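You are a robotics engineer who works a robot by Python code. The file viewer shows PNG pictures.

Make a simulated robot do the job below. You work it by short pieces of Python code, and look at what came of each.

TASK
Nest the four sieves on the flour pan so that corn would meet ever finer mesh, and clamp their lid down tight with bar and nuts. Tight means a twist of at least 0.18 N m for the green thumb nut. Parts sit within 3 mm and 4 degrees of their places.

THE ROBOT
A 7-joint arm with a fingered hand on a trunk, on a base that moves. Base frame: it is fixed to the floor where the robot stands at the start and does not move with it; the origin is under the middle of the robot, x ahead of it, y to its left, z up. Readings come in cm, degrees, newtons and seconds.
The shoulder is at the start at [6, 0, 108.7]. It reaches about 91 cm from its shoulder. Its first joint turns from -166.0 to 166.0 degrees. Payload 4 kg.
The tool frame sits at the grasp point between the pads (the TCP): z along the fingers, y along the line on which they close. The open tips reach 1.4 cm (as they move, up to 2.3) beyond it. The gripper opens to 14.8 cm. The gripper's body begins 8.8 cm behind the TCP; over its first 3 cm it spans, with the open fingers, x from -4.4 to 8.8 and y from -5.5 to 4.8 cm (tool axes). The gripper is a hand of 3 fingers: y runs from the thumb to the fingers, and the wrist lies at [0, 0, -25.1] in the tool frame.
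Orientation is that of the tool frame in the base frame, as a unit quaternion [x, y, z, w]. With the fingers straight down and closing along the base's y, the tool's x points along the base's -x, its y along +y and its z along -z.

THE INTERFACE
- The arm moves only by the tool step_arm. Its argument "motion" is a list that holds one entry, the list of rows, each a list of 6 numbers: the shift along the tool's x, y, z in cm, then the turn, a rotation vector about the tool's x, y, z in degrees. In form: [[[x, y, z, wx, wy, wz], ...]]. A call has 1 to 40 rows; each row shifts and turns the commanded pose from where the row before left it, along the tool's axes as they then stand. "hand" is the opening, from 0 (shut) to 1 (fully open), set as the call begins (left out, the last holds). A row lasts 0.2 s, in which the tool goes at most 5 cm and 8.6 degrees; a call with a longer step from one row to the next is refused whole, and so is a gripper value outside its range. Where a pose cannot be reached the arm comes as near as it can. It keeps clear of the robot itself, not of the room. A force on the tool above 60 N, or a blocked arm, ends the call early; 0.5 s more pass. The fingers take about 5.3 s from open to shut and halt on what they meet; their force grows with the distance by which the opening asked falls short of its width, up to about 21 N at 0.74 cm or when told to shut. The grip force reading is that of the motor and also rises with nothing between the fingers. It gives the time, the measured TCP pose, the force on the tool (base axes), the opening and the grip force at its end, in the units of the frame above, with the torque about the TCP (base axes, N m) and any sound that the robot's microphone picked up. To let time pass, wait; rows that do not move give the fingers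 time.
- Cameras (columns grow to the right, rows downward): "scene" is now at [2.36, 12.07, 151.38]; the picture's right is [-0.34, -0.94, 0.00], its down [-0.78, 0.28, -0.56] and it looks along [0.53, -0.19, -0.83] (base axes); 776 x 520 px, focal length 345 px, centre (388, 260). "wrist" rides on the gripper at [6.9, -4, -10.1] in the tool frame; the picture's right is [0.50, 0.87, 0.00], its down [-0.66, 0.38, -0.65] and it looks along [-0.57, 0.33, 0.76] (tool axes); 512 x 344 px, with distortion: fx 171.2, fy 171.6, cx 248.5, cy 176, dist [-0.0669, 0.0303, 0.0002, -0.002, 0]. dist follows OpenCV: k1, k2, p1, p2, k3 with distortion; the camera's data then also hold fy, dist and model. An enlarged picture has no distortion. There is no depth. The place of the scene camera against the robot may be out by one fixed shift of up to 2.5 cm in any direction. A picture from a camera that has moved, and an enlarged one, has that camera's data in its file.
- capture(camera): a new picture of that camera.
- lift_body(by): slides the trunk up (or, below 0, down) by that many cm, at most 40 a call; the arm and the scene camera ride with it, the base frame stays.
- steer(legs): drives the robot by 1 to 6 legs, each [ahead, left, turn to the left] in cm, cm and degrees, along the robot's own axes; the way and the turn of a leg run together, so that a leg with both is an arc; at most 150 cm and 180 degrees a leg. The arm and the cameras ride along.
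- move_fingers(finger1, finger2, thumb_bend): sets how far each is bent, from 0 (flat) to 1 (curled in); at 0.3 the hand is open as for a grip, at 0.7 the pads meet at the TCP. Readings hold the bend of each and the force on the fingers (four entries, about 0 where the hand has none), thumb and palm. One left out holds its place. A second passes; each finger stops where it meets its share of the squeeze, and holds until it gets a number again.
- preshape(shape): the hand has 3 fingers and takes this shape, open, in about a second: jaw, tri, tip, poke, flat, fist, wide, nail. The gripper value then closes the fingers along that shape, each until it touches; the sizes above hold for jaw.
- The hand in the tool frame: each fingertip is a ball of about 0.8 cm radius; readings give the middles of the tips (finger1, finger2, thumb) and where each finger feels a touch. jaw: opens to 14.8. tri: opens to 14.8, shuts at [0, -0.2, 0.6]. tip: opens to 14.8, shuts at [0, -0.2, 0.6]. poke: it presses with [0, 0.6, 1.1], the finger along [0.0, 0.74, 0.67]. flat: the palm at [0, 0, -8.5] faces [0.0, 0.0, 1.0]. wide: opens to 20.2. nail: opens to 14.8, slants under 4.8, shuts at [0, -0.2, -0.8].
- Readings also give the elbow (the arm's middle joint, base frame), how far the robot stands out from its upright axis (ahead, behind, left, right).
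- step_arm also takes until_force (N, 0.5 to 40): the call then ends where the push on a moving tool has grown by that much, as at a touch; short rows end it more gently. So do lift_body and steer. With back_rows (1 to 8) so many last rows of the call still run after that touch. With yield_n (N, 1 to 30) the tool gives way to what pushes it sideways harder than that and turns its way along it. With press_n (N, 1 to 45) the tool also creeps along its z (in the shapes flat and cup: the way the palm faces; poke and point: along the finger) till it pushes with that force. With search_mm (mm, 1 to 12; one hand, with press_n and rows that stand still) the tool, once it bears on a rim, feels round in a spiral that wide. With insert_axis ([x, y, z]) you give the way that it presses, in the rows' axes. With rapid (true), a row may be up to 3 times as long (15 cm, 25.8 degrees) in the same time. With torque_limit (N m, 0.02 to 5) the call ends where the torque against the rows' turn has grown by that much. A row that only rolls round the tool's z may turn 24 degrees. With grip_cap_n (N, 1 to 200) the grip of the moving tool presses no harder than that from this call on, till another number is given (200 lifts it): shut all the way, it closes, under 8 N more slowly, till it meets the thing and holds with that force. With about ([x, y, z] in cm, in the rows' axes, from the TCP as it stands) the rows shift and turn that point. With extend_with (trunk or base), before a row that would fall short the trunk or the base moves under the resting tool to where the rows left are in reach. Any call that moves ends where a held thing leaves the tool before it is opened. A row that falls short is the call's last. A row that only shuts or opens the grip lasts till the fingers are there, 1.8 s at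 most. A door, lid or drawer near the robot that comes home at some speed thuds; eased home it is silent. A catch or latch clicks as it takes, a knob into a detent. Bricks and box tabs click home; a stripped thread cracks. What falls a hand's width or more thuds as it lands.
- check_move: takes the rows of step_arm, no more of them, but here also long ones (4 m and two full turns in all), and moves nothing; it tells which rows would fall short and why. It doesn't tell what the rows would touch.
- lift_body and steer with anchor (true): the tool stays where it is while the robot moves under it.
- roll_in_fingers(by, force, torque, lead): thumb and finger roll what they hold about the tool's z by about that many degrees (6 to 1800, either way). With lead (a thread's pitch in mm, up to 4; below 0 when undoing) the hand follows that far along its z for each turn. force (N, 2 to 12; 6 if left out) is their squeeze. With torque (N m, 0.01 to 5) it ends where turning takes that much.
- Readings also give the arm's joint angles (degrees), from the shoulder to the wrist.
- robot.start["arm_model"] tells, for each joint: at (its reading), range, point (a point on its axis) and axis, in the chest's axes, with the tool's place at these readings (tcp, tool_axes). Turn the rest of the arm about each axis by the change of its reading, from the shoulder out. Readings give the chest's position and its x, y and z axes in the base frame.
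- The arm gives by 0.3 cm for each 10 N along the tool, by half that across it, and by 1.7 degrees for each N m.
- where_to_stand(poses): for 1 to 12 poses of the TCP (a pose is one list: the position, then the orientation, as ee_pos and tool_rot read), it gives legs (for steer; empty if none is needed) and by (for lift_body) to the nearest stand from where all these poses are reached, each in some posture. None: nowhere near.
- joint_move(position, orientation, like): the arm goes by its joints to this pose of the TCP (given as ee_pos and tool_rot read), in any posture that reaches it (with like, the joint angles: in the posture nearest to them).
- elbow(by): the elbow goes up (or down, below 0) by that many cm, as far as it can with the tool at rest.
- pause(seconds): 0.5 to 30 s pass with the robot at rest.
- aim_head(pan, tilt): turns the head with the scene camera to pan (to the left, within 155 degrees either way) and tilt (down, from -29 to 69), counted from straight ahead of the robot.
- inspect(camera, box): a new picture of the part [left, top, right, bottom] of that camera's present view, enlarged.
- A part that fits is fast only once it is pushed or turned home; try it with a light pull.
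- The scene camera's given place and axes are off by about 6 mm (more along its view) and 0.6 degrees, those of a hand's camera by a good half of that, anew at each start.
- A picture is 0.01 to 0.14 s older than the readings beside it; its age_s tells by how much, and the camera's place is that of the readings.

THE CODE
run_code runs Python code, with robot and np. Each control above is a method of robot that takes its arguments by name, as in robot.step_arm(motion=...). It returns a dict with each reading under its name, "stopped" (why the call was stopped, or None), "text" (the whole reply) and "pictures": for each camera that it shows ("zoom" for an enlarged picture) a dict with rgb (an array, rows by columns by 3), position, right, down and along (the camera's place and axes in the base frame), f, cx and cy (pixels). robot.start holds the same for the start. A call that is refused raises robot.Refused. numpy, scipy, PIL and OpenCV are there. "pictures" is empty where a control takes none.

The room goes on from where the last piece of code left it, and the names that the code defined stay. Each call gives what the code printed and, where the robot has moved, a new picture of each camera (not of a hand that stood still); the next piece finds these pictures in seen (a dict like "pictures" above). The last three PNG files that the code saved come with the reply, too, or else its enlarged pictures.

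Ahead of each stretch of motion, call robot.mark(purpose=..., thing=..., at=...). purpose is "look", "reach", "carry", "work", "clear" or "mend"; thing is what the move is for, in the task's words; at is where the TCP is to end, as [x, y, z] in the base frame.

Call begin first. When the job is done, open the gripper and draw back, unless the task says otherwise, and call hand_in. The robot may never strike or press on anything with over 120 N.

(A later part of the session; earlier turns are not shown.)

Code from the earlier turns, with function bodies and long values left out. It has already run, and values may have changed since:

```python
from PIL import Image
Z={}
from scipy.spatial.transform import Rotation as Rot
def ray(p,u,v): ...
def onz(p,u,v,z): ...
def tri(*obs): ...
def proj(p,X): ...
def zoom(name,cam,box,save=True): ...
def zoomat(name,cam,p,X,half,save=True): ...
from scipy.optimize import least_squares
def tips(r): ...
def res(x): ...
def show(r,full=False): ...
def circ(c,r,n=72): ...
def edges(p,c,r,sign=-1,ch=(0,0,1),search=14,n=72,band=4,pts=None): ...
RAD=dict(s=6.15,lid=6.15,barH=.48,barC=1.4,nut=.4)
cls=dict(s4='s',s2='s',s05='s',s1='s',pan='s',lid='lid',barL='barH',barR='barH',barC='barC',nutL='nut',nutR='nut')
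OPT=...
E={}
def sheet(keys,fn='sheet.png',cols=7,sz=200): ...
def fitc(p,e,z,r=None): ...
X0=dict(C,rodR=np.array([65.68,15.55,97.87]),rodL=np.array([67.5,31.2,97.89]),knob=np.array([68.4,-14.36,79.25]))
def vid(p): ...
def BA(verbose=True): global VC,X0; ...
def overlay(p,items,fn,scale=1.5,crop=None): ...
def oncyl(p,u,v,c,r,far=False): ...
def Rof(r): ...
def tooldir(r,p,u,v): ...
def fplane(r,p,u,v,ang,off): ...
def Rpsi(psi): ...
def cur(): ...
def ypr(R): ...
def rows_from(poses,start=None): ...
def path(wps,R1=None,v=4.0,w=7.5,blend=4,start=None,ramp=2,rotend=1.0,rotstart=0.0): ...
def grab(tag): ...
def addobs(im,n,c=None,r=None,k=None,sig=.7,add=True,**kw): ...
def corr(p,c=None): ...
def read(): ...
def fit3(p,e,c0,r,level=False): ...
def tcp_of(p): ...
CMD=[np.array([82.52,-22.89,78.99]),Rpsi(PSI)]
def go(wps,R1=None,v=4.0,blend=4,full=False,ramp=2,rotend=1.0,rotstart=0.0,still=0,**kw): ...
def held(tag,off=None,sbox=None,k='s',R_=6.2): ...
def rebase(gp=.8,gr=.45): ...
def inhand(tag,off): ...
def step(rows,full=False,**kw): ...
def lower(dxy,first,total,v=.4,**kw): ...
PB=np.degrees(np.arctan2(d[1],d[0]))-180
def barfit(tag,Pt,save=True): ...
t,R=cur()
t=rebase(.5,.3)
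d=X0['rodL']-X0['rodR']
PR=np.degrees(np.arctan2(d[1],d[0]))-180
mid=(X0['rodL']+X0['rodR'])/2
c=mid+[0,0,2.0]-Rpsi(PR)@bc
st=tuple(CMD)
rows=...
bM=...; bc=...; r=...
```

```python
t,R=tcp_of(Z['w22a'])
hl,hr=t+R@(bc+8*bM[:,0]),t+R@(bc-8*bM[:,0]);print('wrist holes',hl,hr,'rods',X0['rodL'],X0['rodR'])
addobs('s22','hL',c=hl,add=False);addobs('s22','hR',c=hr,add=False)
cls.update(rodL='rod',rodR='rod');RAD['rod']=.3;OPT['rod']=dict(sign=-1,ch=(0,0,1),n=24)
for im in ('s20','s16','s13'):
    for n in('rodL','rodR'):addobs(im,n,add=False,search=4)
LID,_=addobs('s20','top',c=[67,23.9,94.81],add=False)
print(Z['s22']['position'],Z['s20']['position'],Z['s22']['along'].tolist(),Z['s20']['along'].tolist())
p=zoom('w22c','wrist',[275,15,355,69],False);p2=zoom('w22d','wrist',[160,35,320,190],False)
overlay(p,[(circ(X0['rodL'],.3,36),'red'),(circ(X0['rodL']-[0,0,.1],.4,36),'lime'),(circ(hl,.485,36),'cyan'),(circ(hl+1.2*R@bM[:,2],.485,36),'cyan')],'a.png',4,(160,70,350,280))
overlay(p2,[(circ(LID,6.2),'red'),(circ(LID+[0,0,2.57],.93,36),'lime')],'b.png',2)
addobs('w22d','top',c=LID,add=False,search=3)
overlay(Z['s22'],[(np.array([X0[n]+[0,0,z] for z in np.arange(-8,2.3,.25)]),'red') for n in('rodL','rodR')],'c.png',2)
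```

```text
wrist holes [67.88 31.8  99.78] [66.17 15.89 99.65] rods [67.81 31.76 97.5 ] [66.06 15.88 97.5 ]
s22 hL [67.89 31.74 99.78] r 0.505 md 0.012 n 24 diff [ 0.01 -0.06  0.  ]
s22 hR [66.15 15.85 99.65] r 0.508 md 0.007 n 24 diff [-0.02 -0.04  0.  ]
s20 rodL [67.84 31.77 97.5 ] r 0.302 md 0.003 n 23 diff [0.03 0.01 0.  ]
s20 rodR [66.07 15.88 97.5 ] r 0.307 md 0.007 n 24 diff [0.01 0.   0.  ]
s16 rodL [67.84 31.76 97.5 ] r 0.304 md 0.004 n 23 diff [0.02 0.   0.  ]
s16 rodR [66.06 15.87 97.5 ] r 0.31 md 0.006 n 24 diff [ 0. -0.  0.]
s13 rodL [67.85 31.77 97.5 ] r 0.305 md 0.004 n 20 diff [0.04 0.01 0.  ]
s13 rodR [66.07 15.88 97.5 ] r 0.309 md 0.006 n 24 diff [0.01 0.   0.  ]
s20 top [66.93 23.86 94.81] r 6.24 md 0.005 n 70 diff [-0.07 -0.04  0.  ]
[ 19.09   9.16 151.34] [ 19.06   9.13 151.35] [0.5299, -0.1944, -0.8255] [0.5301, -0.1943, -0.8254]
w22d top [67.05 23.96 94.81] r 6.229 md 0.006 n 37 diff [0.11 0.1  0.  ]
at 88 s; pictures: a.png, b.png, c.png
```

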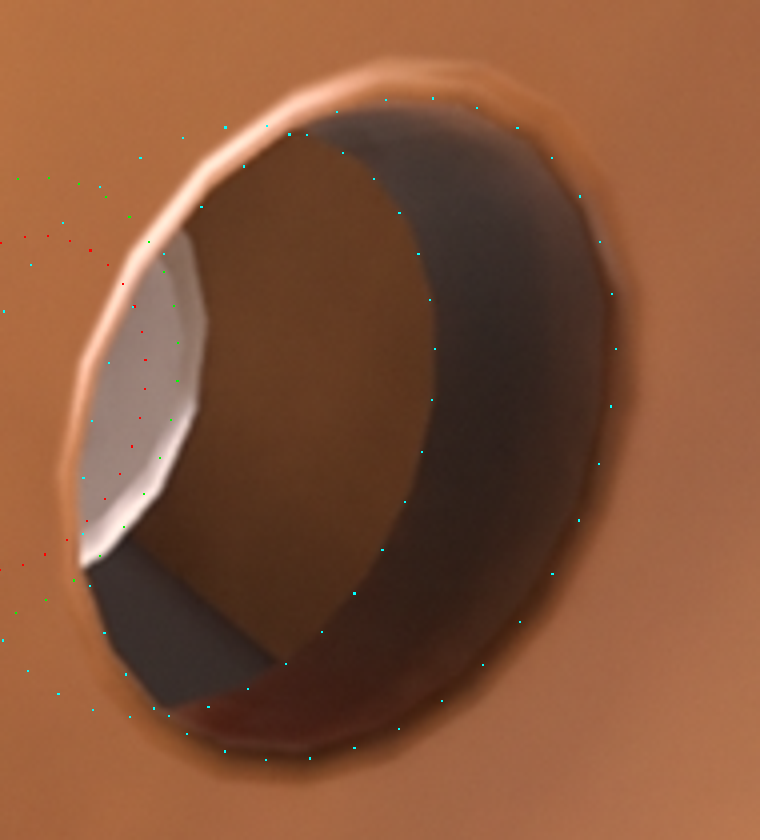

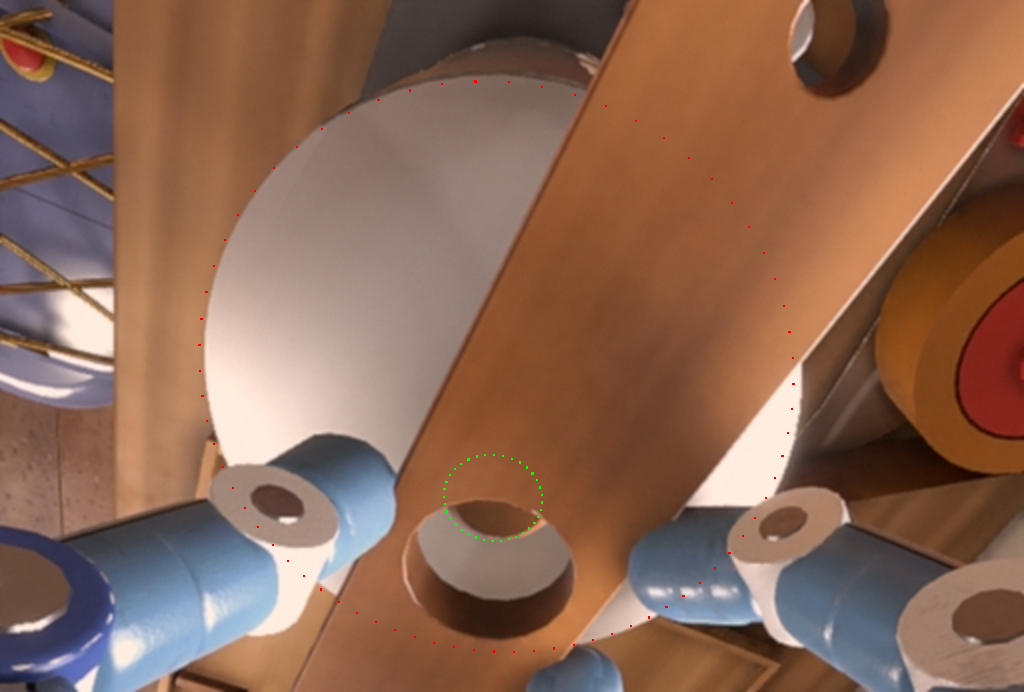

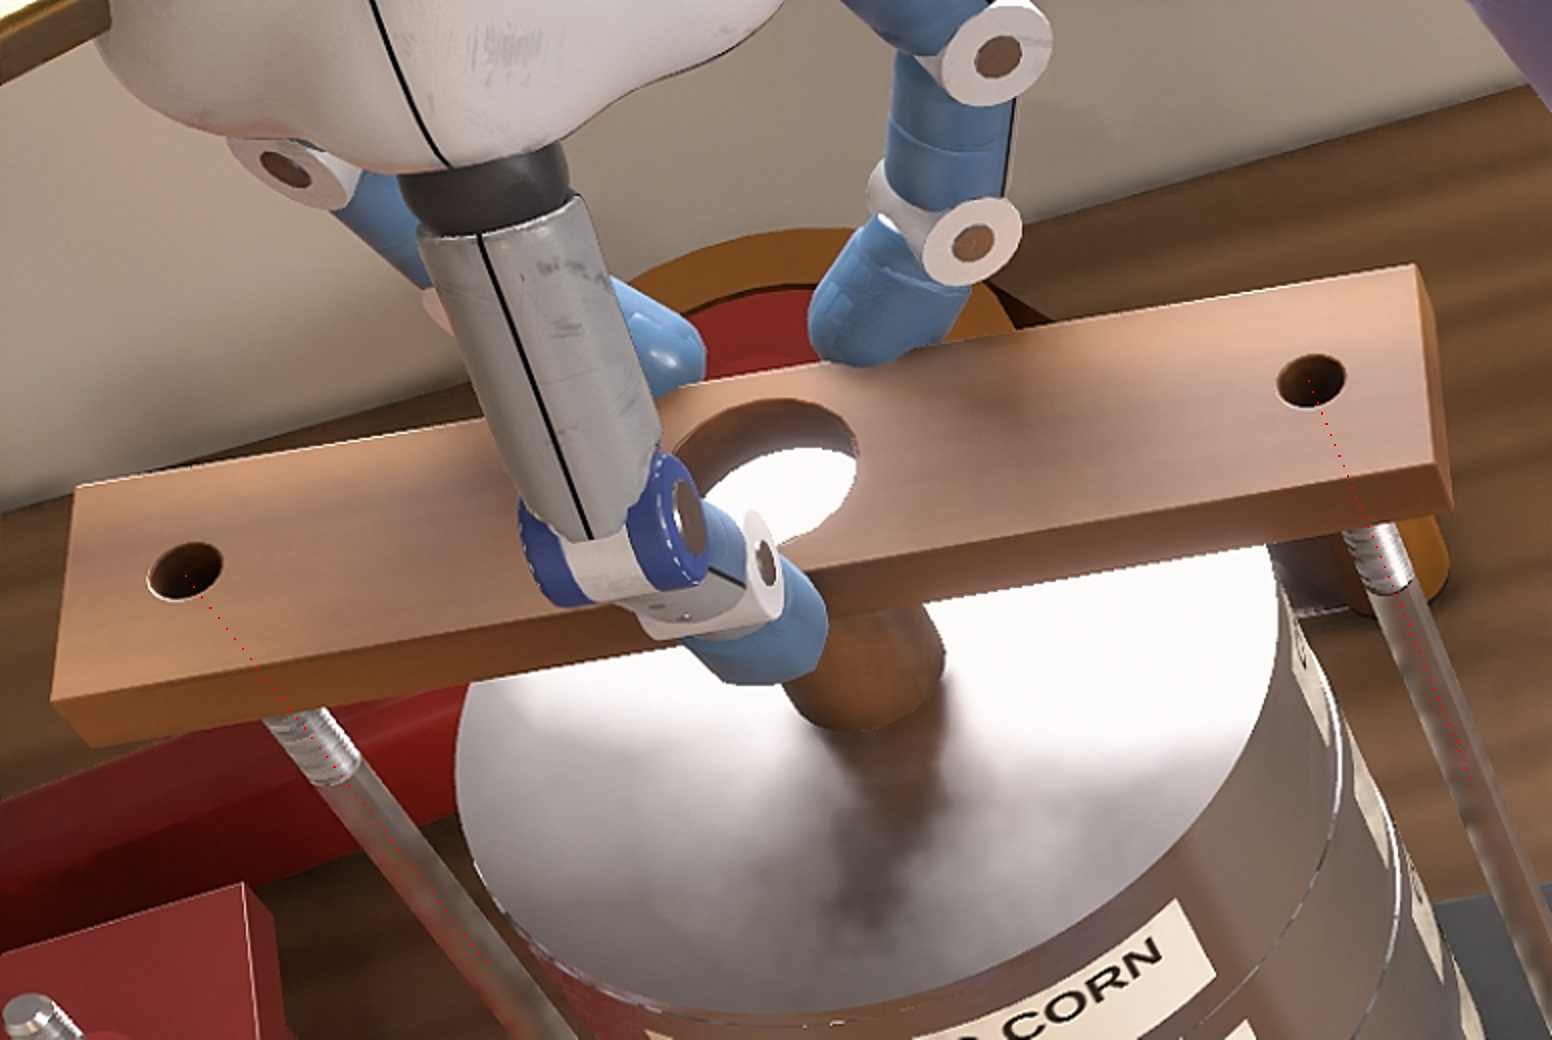

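```python
r=go([CMD[0]+[0,0,-3.6]],v=.3,ramp=0,until_force=3);print(r['fingertips'],r.get('touch'))
bc,bM=barfit('23',[bc+[8,0,0],bc,bc-[8,0,0]],False)
q=zoomat('s23','scene',corr(Z['S23']),mid-[0,0,1],62,True)
Image.fromarray(Z['w23a']['rgb']).save('a.png');Image.fromarray(Z['w23b']['rgb']).save('b.png')
```

```text
t 90.9 pos [68.17, 23.67, 96.33] rot [0.745, 0.667, 0.001, -0.001] F [0.0, -0.5, 2.0] T [0.02, 0.05, -0.01] gap 4.79 gf 10.0 ff [5.4, 5.4, 0.0, 0.0, 10.8, 0.0] stop stopped in row 13: the force on the tool changed by as much as was asked; the commanded pose now lies on the row's line, as far along as the tool got
[[1.58, 1.42, 0.34], [-1.51, 1.41, 0.32], [-0.06, -3.72, 0.62]] [[1.55, 0.95, 0.33], [-1.52, 0.89, 0.28], [0.01, -3.06, 0.6]]
bar in tool [ 0.05 -1.17  0.05 -3.11 -0.53 -0.36] 0.018083540408470933 tcp [68.21 23.74 96.23] [-96.38  -0.04   0.08]
at 91 s; pictures: scene, wrist, s23.png, a.png, b.png
```

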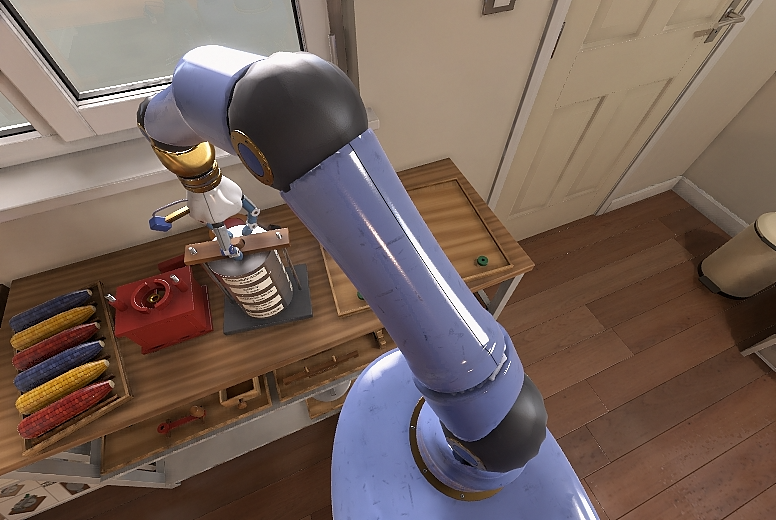

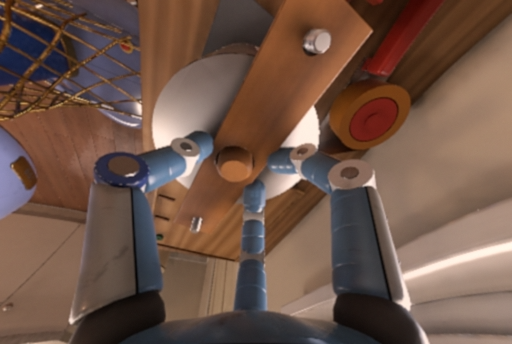

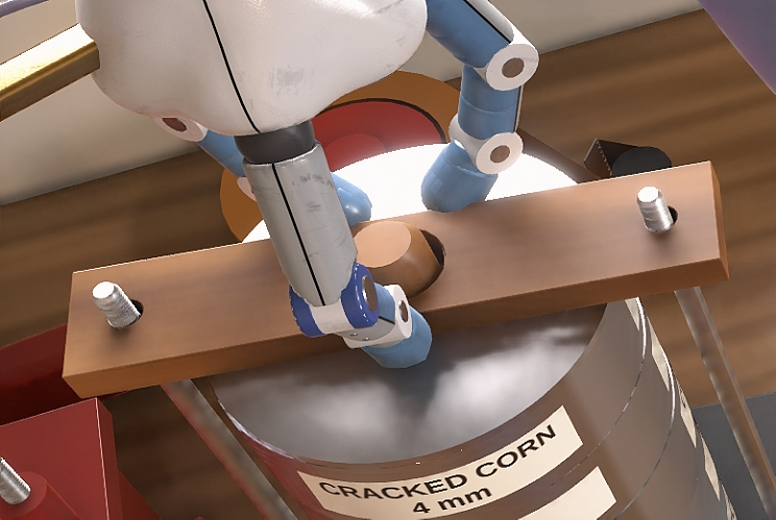

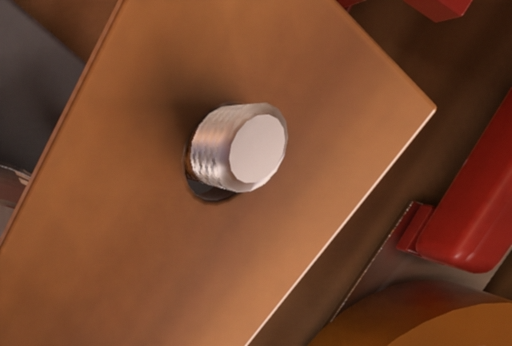

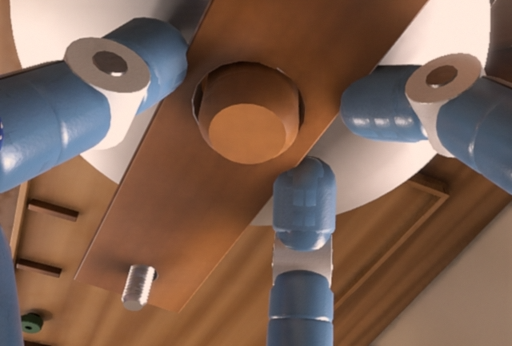

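```python
print(r['joint angles'])
addobs('w23a','rodL',add=False,sign=0,search=10)
t=rebase(1,.3)
robot.mark(purpose='clear',thing='bar',at=[t[0],t[1],102])
step([[0.]*6],hand=.5)
r=go([[t[0],t[1],100],[t[0]-1,t[1]-3,102]],v=3,ramp=1)
c=X0['nutL']
robot.mark(purpose='reach',thing='green thumb nut',at=[c[0],c[1],76.55])
r=show(robot.preshape(shape='tip'));print(r['fingertips'])
r=go([[c[0]+.5,c[1]+1,101.5],[c[0],c[1],79.5]],-10,blend=4,still=1,hand=.3,rotend=.92,full=True);print(CMD[0])
```

```text
[-31.3, 35.8, -1.3, 83.2, 0.9, 61.0, 36.1]
w23a rodL [67.84 31.87 97.5 ] r 0.332 md 0.01 n 23 diff [0.03 0.11 0.  ]
rebase d [ 0.02  0.04 -0.05] [-0.07 -0.02  0.12]
t 91.8 pos [68.16, 23.67, 96.29] rot [0.745, 0.667, 0.001, 0.0] F [0.1, 0.6, -0.2] T [-0.01, 0.01, -0.02] gap 7.54 gf 0.2 ff [0.1, 0.0, 0.1, 0.1, 0.0, 0.0] stop None
t 93.0 pos [67.07, 20.65, 101.83] rot [0.746, 0.666, 0.003, 0.0] F [0.8, -0.2, 1.3] T [0.03, -0.02, -0.04] gap 7.47 gf 0.1 ff [0.0, 0.1, 0.0, 0.0, 0.0, 0.0] stop None
t 93.9 pos [67.12, 20.68, 101.78] rot [0.746, 0.666, 0.002, 0.0] F [-0.9, 0.2, -0.6] T [0.0, 0.02, -0.01] gap 14.14 gf 0.1 ff [0.0, 0.1, 0.1, 0.0, 0.1, 0.1] stop None
[[7.01, 3.96, 0.58], [-7.05, 3.97, 0.65], [0.01, -8.04, 0.63]]
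time: 97.5
ee_pos: [59.24, 1.86, 79.55]
tool_rot: [0.089, 0.996, -0.001, 0.001]
ft_force: [0.3, 0.5, -0.5]
torque: [-0.02, 0.01, 0.01]
finger_gap: 4.56
grasp_force: 0.0
shape: tip
bend: [0.58, 0.58, 0.57]
finger forces: [0.0, 0.1, 0.0, 0.1, 0.0, 0.1]
fingertips: [[2.57, 1.5, 0.59], [-2.49, 1.49, 0.64], [0.05, -2.96, 0.52]]
joint angles: [-3.4, 35.7, 5.0, 124.7, -9.0, 19.8, -64.1]
elbow: [45.24, -1.52, 133.35]
joints allow a turn about the tool's z of: [300.0, -160.0]
trunk travel left (down, up): [-52.1, 6.9]
robot x, y, heading: [16.71, -2.9, -0.2]
stands out: [49.4, 31.7, 31.6, 29.2]
chest position: [16.54, -2.81, 108.61]
chest axes: [[1.0, -0.0033, 0.0], [0.0033, 1.0, -0.0001], [0.0, 0.0001, 1.0]]
head pan, tilt: [-19.9, 55.6]
[59.52  1.95 79.5 ]
at 97 s; pictures: scene, wrist
```

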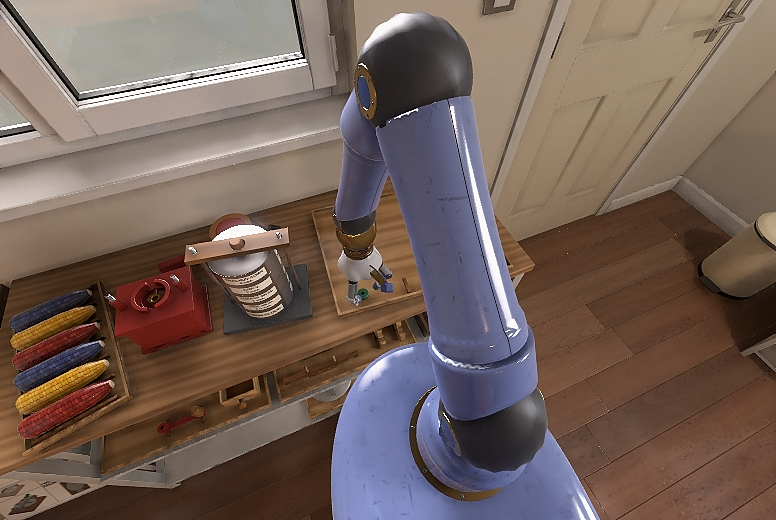

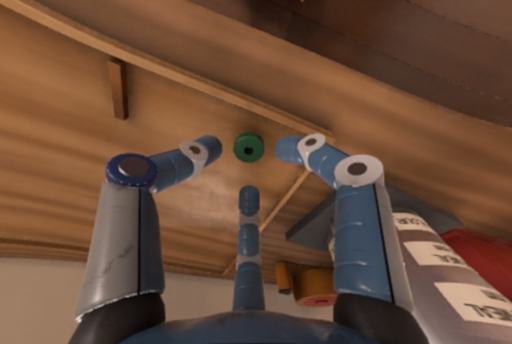

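```python
grab('24')
zoom('w24','wrist',[208,120,288,174],True);nc,_=addobs('w24','nutL')
q=zoomat('s24','scene',corr(Z['S24']),mid-[0,0,1],62,True)
print('tray inner corner',onz(corr(Z['W24']),322,137,75.6),onz(corr(Z['W24']),240,106,75.6))
t=rebase(.45,.3);c=(nc+X0['nutL'])/2
r=go([[c[0],c[1],76.62]],-10,v=1.5,hand=.25);print(r['fingertips'])
r=step([[0.]*6],hand=0.0,grip_cap_n=8);print(r['fingertips'],r.get('touch'),CMD[0])
```

```text
w24 nutL [59.5   1.84 76.54] r 0.437 md 0.001 n 24 diff [-0.03 -0.12  0.  ]
tray inner corner [56.41  7.73 75.6 ] [56.4 -0.  75.6]
rebase d [-0.25 -0.13  0.05] [-0.18 -0.05 -0.14]
t 98.6 pos [59.37, 1.67, 76.53] rot [0.09, 0.996, -0.001, 0.001] F [1.6, 0.2, 1.0] T [-0.02, 0.0, -0.01] gap 3.67 gf 0.1 ff [0.0, 0.1, 0.0, 0.0, 0.1, 0.0] stop None
[[2.28, 1.25, 0.55], [-2.32, 1.31, 0.63], [-0.07, -2.58, 0.59]]
t 99.8 pos [59.36, 1.67, 76.54] rot [0.09, 0.996, -0.001, 0.001] F [0.6, -0.4, 0.5] T [0.01, 0.02, -0.02] gap 2.24 gf 7.7 ff [6.8, 7.0, 0.0, 0.0, 7.2, 0.0] stop None
[[1.71, 1.01, 0.54], [-1.79, 1.03, 0.58], [-0.07, -1.77, 0.58]] [[1.22, 0.83, 0.48], [-1.29, 0.71, 0.59], [0.01, -1.21, 0.66]] [59.51  1.89 76.62]
at 100 s; pictures: scene, wrist, w24.png, s24.png
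```

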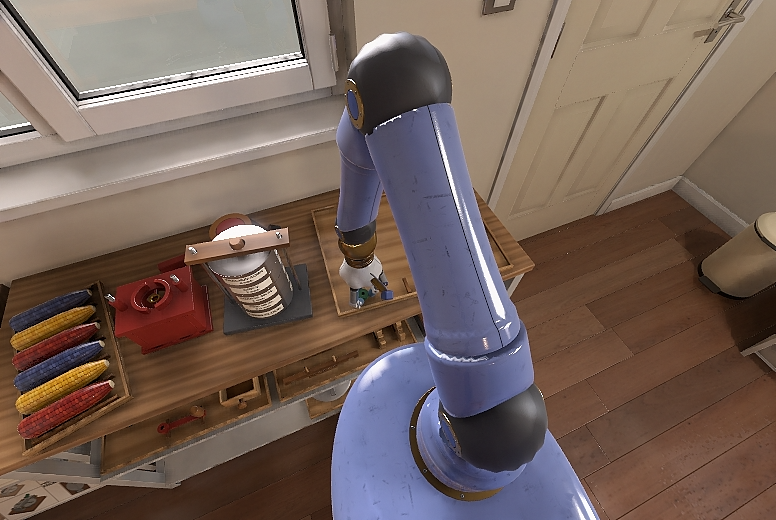

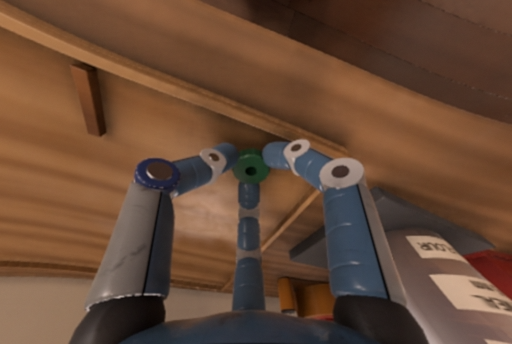

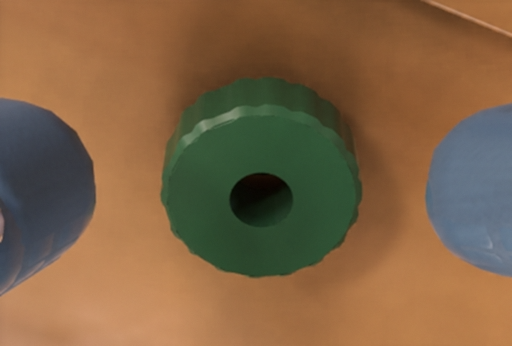

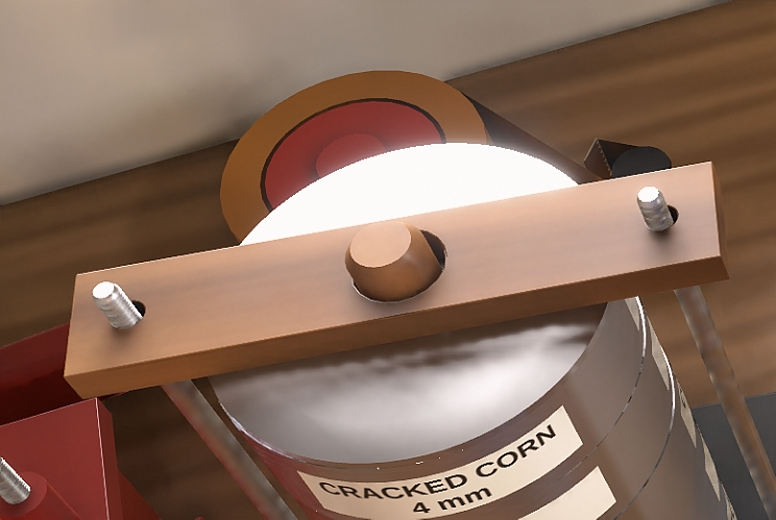

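```python
cls['hn']='nut'
def nutfit(tag,pt,save=True):
    grab(tag);p=zoom('w'+tag,'wrist',[205,130,295,192],False);t,R=tcp_of(p)
    e=E['w'+tag,'hn']=edges(p,t+R@pt,.435,sign=0,ch=(0,1,0),n=48,search=20)
    c,_,md=fit3(p,e,t+R@pt,.435,True);pt=R.T@(c-t);print('nut in tool',pt,md,'world',c,'tcp',t,ypr(R))
    if save: overlay(p,[(circ(c,.435,24),'red'),(circ(c-[0,0,.08],1.3,36),'red'),(circ(c-[0,0,1],1.3,36),'cyan')],'n.png',2)
    return pt,c
npt,_=nutfit('25',np.array([-.05,.15,0]))
t=rebase(.4,.3);PN=103
RL=np.array([67.84,31.80,97.5])
c=RL+[0,0,2.2]-Rpsi(PN)@np.array([-.05,.14,0])
robot.mark(purpose='carry',thing='green thumb nut',at=[c[0],c[1],98.7])
st=tuple(CMD);rows=rows_from(path([[t[0],t[1]+1,102.5],[c[0],c[1],103],c],PN,v=3.3,blend=4,start=st,rotstart=.05,rotend=.93),st)
print(len(rows),robot.check_move(motion=[rows])['text'])
```

```text
nut in tool [ 0.08  0.12 -0.08] 0.0019 world [59.24  2.05 76.63] tcp [59.29  1.91 76.55] [-10.29  -0.01  -0.24]
rebase d [-0.18 -0.1  -0.08] [-0.31 -0.06 -0.18]
20 every row is in reach
fingertips at the last pose, as now bent (base frame): [[67.4, 29.8, 99.2], [66.6, 33.3, 99.1], [69.7, 32.1, 99.1]]
at 100 s; pictures: scene, wrist, n.png
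```

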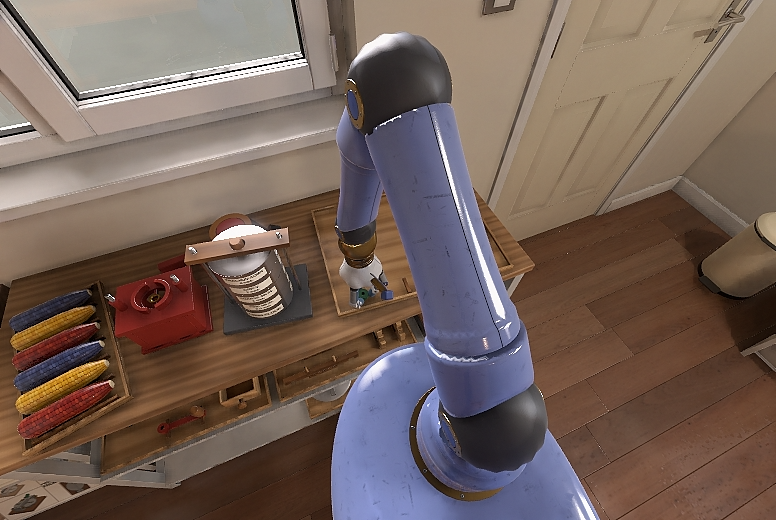

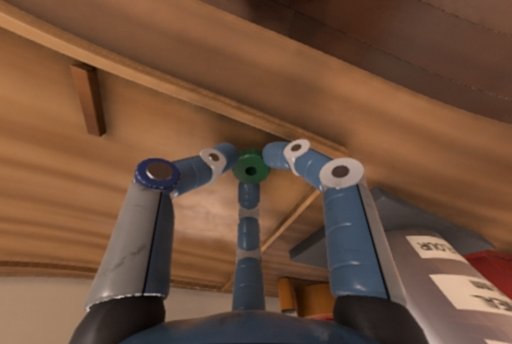

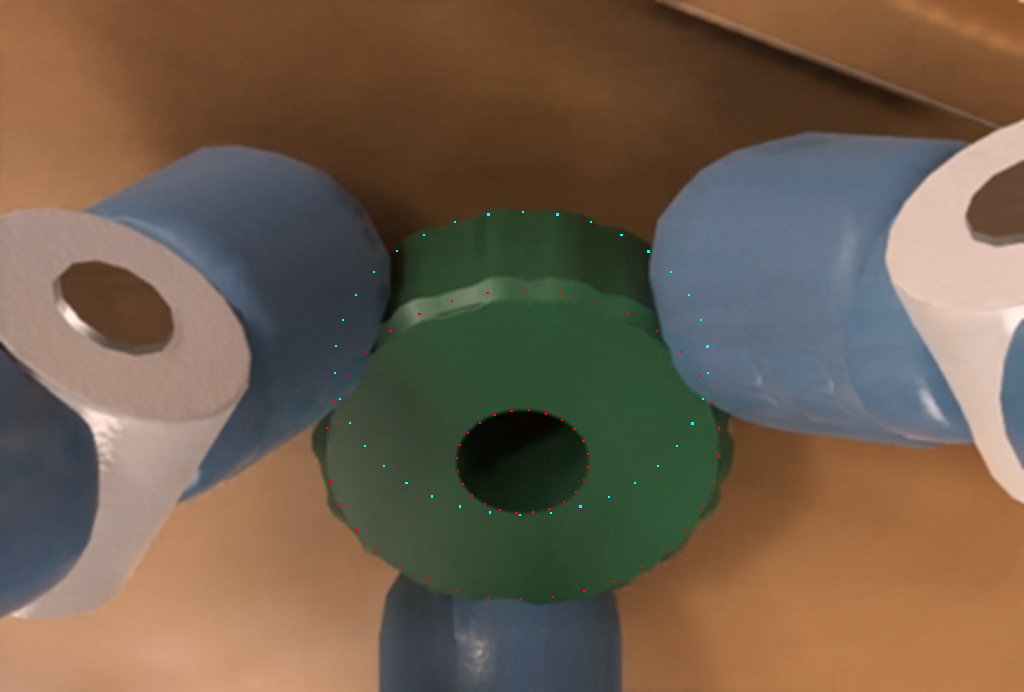

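```python
def nutfit(tag,pt,save=True):
    grab(tag);p=zoom('w'+tag,'wrist',[200,122,300,190],False);t,R=tcp_of(p)
    e=E['w'+tag,'hn']=edges(p,t+R@pt,.44,sign=0,ch=(0,1,0),n=48,search=20)
    c,_,md=fit3(p,e,t+R@pt,.44,True);pt=R.T@(c-t);print('nut in tool',pt,md,'world',c,'tcp',t,ypr(R))
    if save: overlay(p,[(circ(c,.44,24),'red'),(circ(c-[0,0,.08],1.38,36),'red'),(circ(c-[0,0,.9],1.38,36),'cyan'),(circ(ROD-[0,0,1.47],.4,24),'yellow'),(circ(ROD,.3,24),'yellow')],'n.png',2)
    q=zoomat('s'+tag,'scene',corr(Z['S'+tag]),c,45)
    return pt,c
ROD=RL
r=step(rows+[[0.]*6]*2);print(r['fingertips'],r['joint angles'],CMD[0])
npt,nc=nutfit('26',np.array([0,.17,0.03]))
```

```text
t 104.3 pos [68.12, 31.66, 99.61] rot [0.782, -0.623, -0.001, -0.001] F [-0.3, -0.1, 0.3] T [0.0, 0.02, 0.01] gap 2.24 gf 8.2 ff [7.0, 7.1, 0.1, 0.0, 7.1, 0.0] stop None
[[1.71, 1.01, 0.54], [-1.65, 0.98, 0.6], [-0.07, -1.77, 0.58]] [-18.7, 46.2, 35.5, 65.8, -25.6, 75.2, -141.3] [67.99 31.78 99.7 ]
nut in tool [0.01 0.16 0.01] 0.0018 world [68.07 31.61 99.7 ] tcp [68.22 31.66 99.71] [102.97  -0.    -0.  ]
at 104 s; pictures: scene, wrist, n.png, s26.png
```

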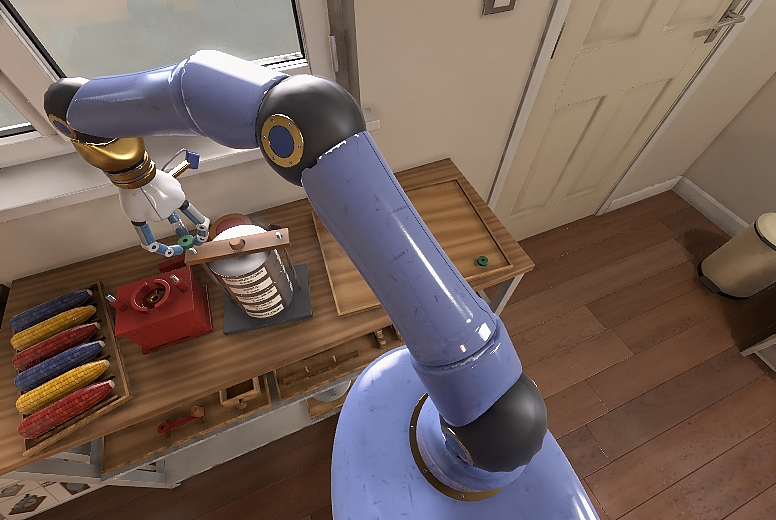

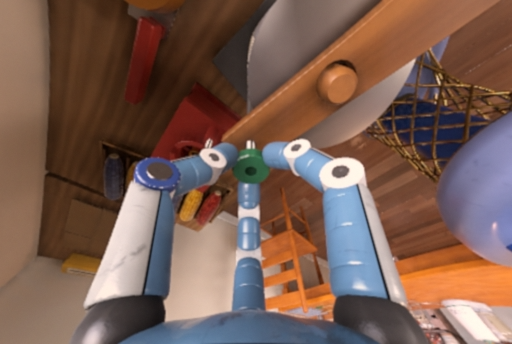

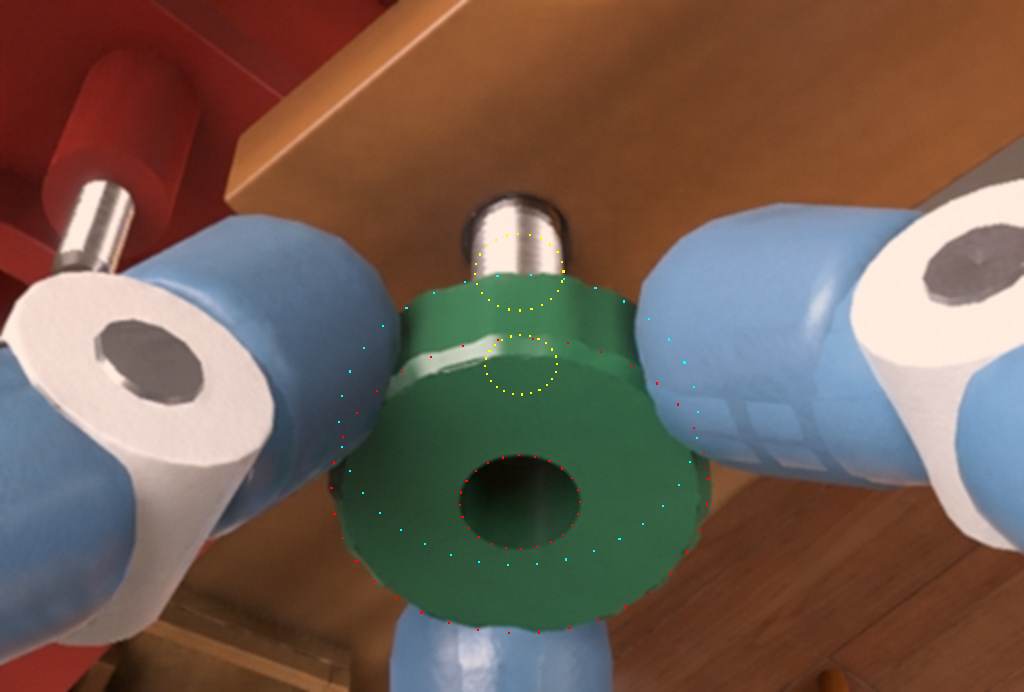

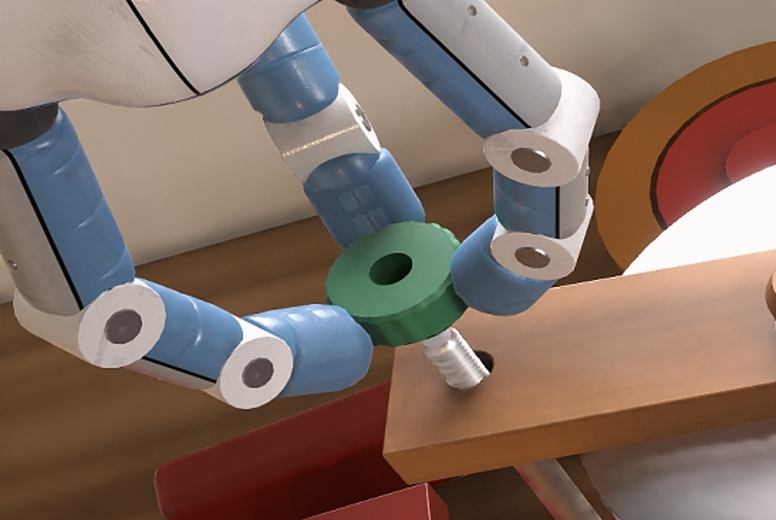

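```python
sc,sr=addobs('s26','hn',c=nc,add=False,search=20)
o,d=ray(corr(Z['s26']),*proj(corr(Z['s26']),sc)[0]);print(o,d,Z['s26']['position'],r['chest position'])
p=zoom('w26k','wrist',[225,30,400,150],False)
overlay(p,[(circ(LID+[0,0,2.57],.93,36),'lime'),(circ(LID,6.2),'red'),(circ([66.96,23.8,96.02],1.39,36),'cyan'),(circ(ROD-[0,0,1.47],.4,24),'yellow')],'a.png',2)
overlay(Z['s26'],[(np.array([ROD+[0,0,z] for z in np.arange(-1.5,2.3,.25)]),'red'),(circ(ROD-[0,0,1.47],.4,24),'yellow')],'b.png',4,(300,190,560,420))
p=zoom('w26l','wrist',[230,0,512,190],False);addobs('w26l','top',c=LID,add=False);print(fit3(p,E['w26l','top'],LID,6.21,True));sheet([('w26l','top')],cols=1,sz=600)
```

```text
s26 hn [67.98 31.7  99.7 ] r 0.434 md 0.002 n 24 diff [-0.09  0.09  0.  ]
[ 19.15  10.31 149.19] [ 0.67  0.29 -0.68] [ 19.08   9.15 151.38] [16.55, -2.8, 108.65]
w26l top [67.2  23.77 94.81] r 6.264 md 0.012 n 31 diff [ 0.27 -0.09  0.  ]
(array([67.3 , 23.81, 94.99]), array([0., 0.]), 0.0124)
at 104 s; pictures: a.png, b.png, sheet.png
```

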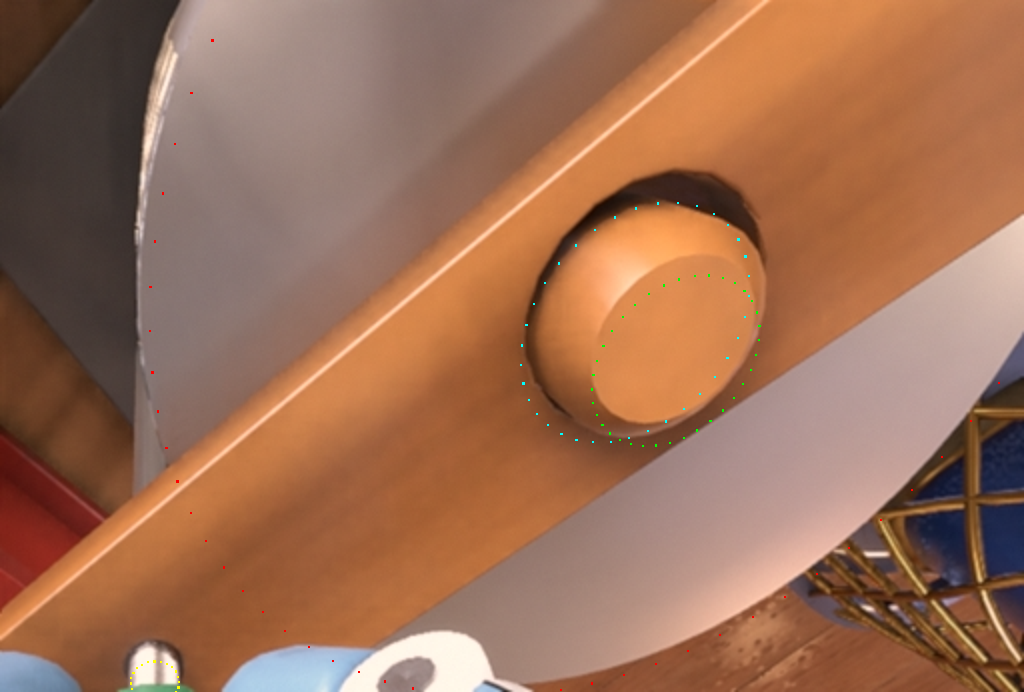

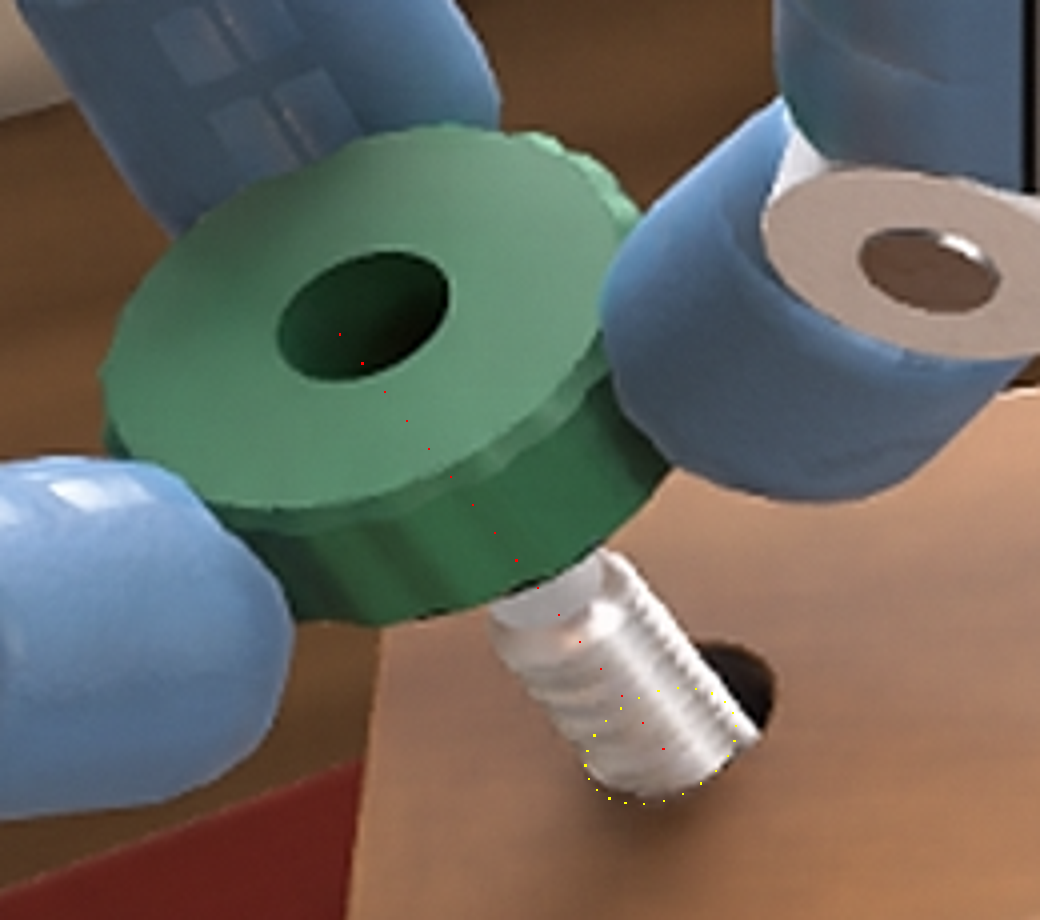

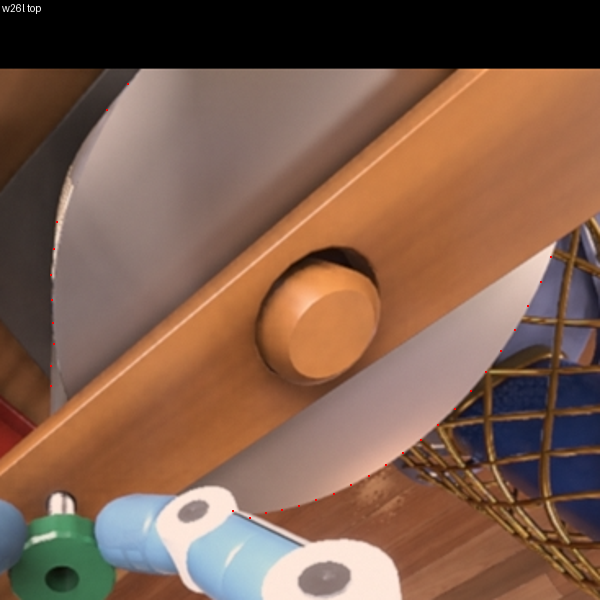

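```python
r=lower([-.05,.05],.3,1.2,v=.15,until_force=2);print(r['fingertips'],CMD[0])
npt,nc=nutfit('27',npt);sc,sr=addobs('s27','hn',c=nc,add=False,search=20)
```

```text
t 106.3 pos [68.11, 31.89, 98.37] rot [0.781, -0.624, -0.001, -0.001] F [0.5, -0.6, -0.5] T [0.0, 0.02, -0.01] gap 2.22 gf 7.8 ff [6.6, 6.8, 0.1, 0.0, 6.9, 0.0] stop None
[[1.62, 1.02, 0.54], [-1.65, 0.98, 0.6], [-0.07, -1.77, 0.58]] [67.94 31.83 98.5 ]
nut in tool [0.03 0.17 0.02] 0.0013 world [67.89 31.69 98.49] tcp [68.05 31.76 98.51] [102.92  -0.06   0.07]
s27 hn [67.87 31.84 98.49] r 0.437 md 0.002 n 24 diff [-0.02  0.15  0.  ]
at 106 s; pictures: scene, wrist, n.png, s27.png
```

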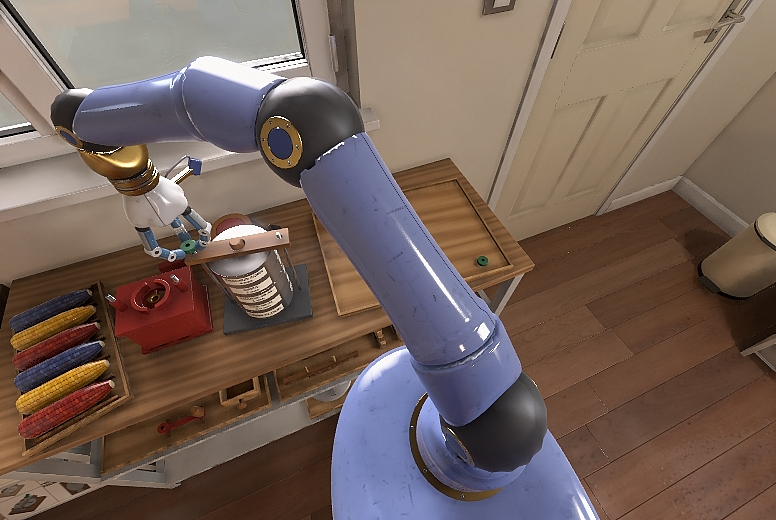

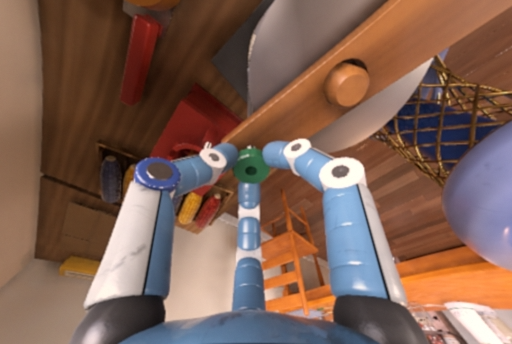

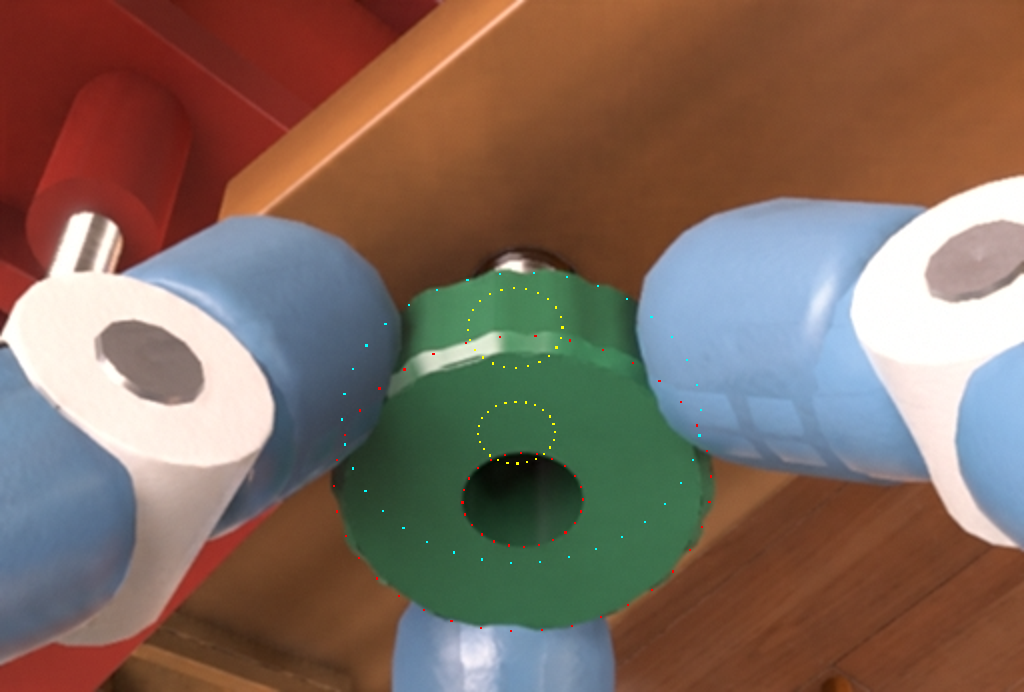

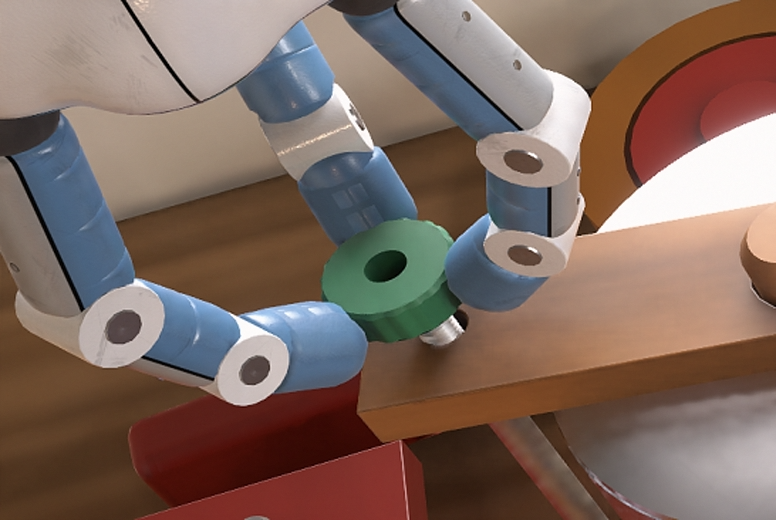

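```python
r=go([CMD[0]+[0,0,-.9]],v=.12,ramp=0,until_force=2);print(r['fingertips'],CMD[0])
npt,nc=nutfit('28',npt);sc,sr=addobs('s28','hn',c=nc,add=False,search=20)
```

```text
t 107.5 pos [67.97, 31.92, 98.29] rot [0.782, -0.623, -0.001, -0.001] F [1.0, -0.1, 0.0] T [0.03, -0.03, -0.02] gap 2.21 gf 7.8 ff [6.6, 6.9, 0.1, 0.0, 7.4, 0.1] stop stopped in row 4: the force on the tool changed by as much as was asked; the commanded pose now lies on the row's line, as far along as the tool got
[[1.62, 1.02, 0.54], [-1.72, 1.0, 0.5], [-0.03, -1.81, 0.6]] [67.97 31.92 98.29]
nut in tool [ 0.08  0.13 -0.02] 0.0014 world [67.87 31.67 98.36] tcp [67.97 31.78 98.34] [102.92   0.04   0.07]
s28 hn [67.75 31.75 98.36] r 0.435 md 0.003 n 24 diff [-0.11  0.08  0.  ]
at 108 s; pictures: scene, wrist, n.png, s28.png
```

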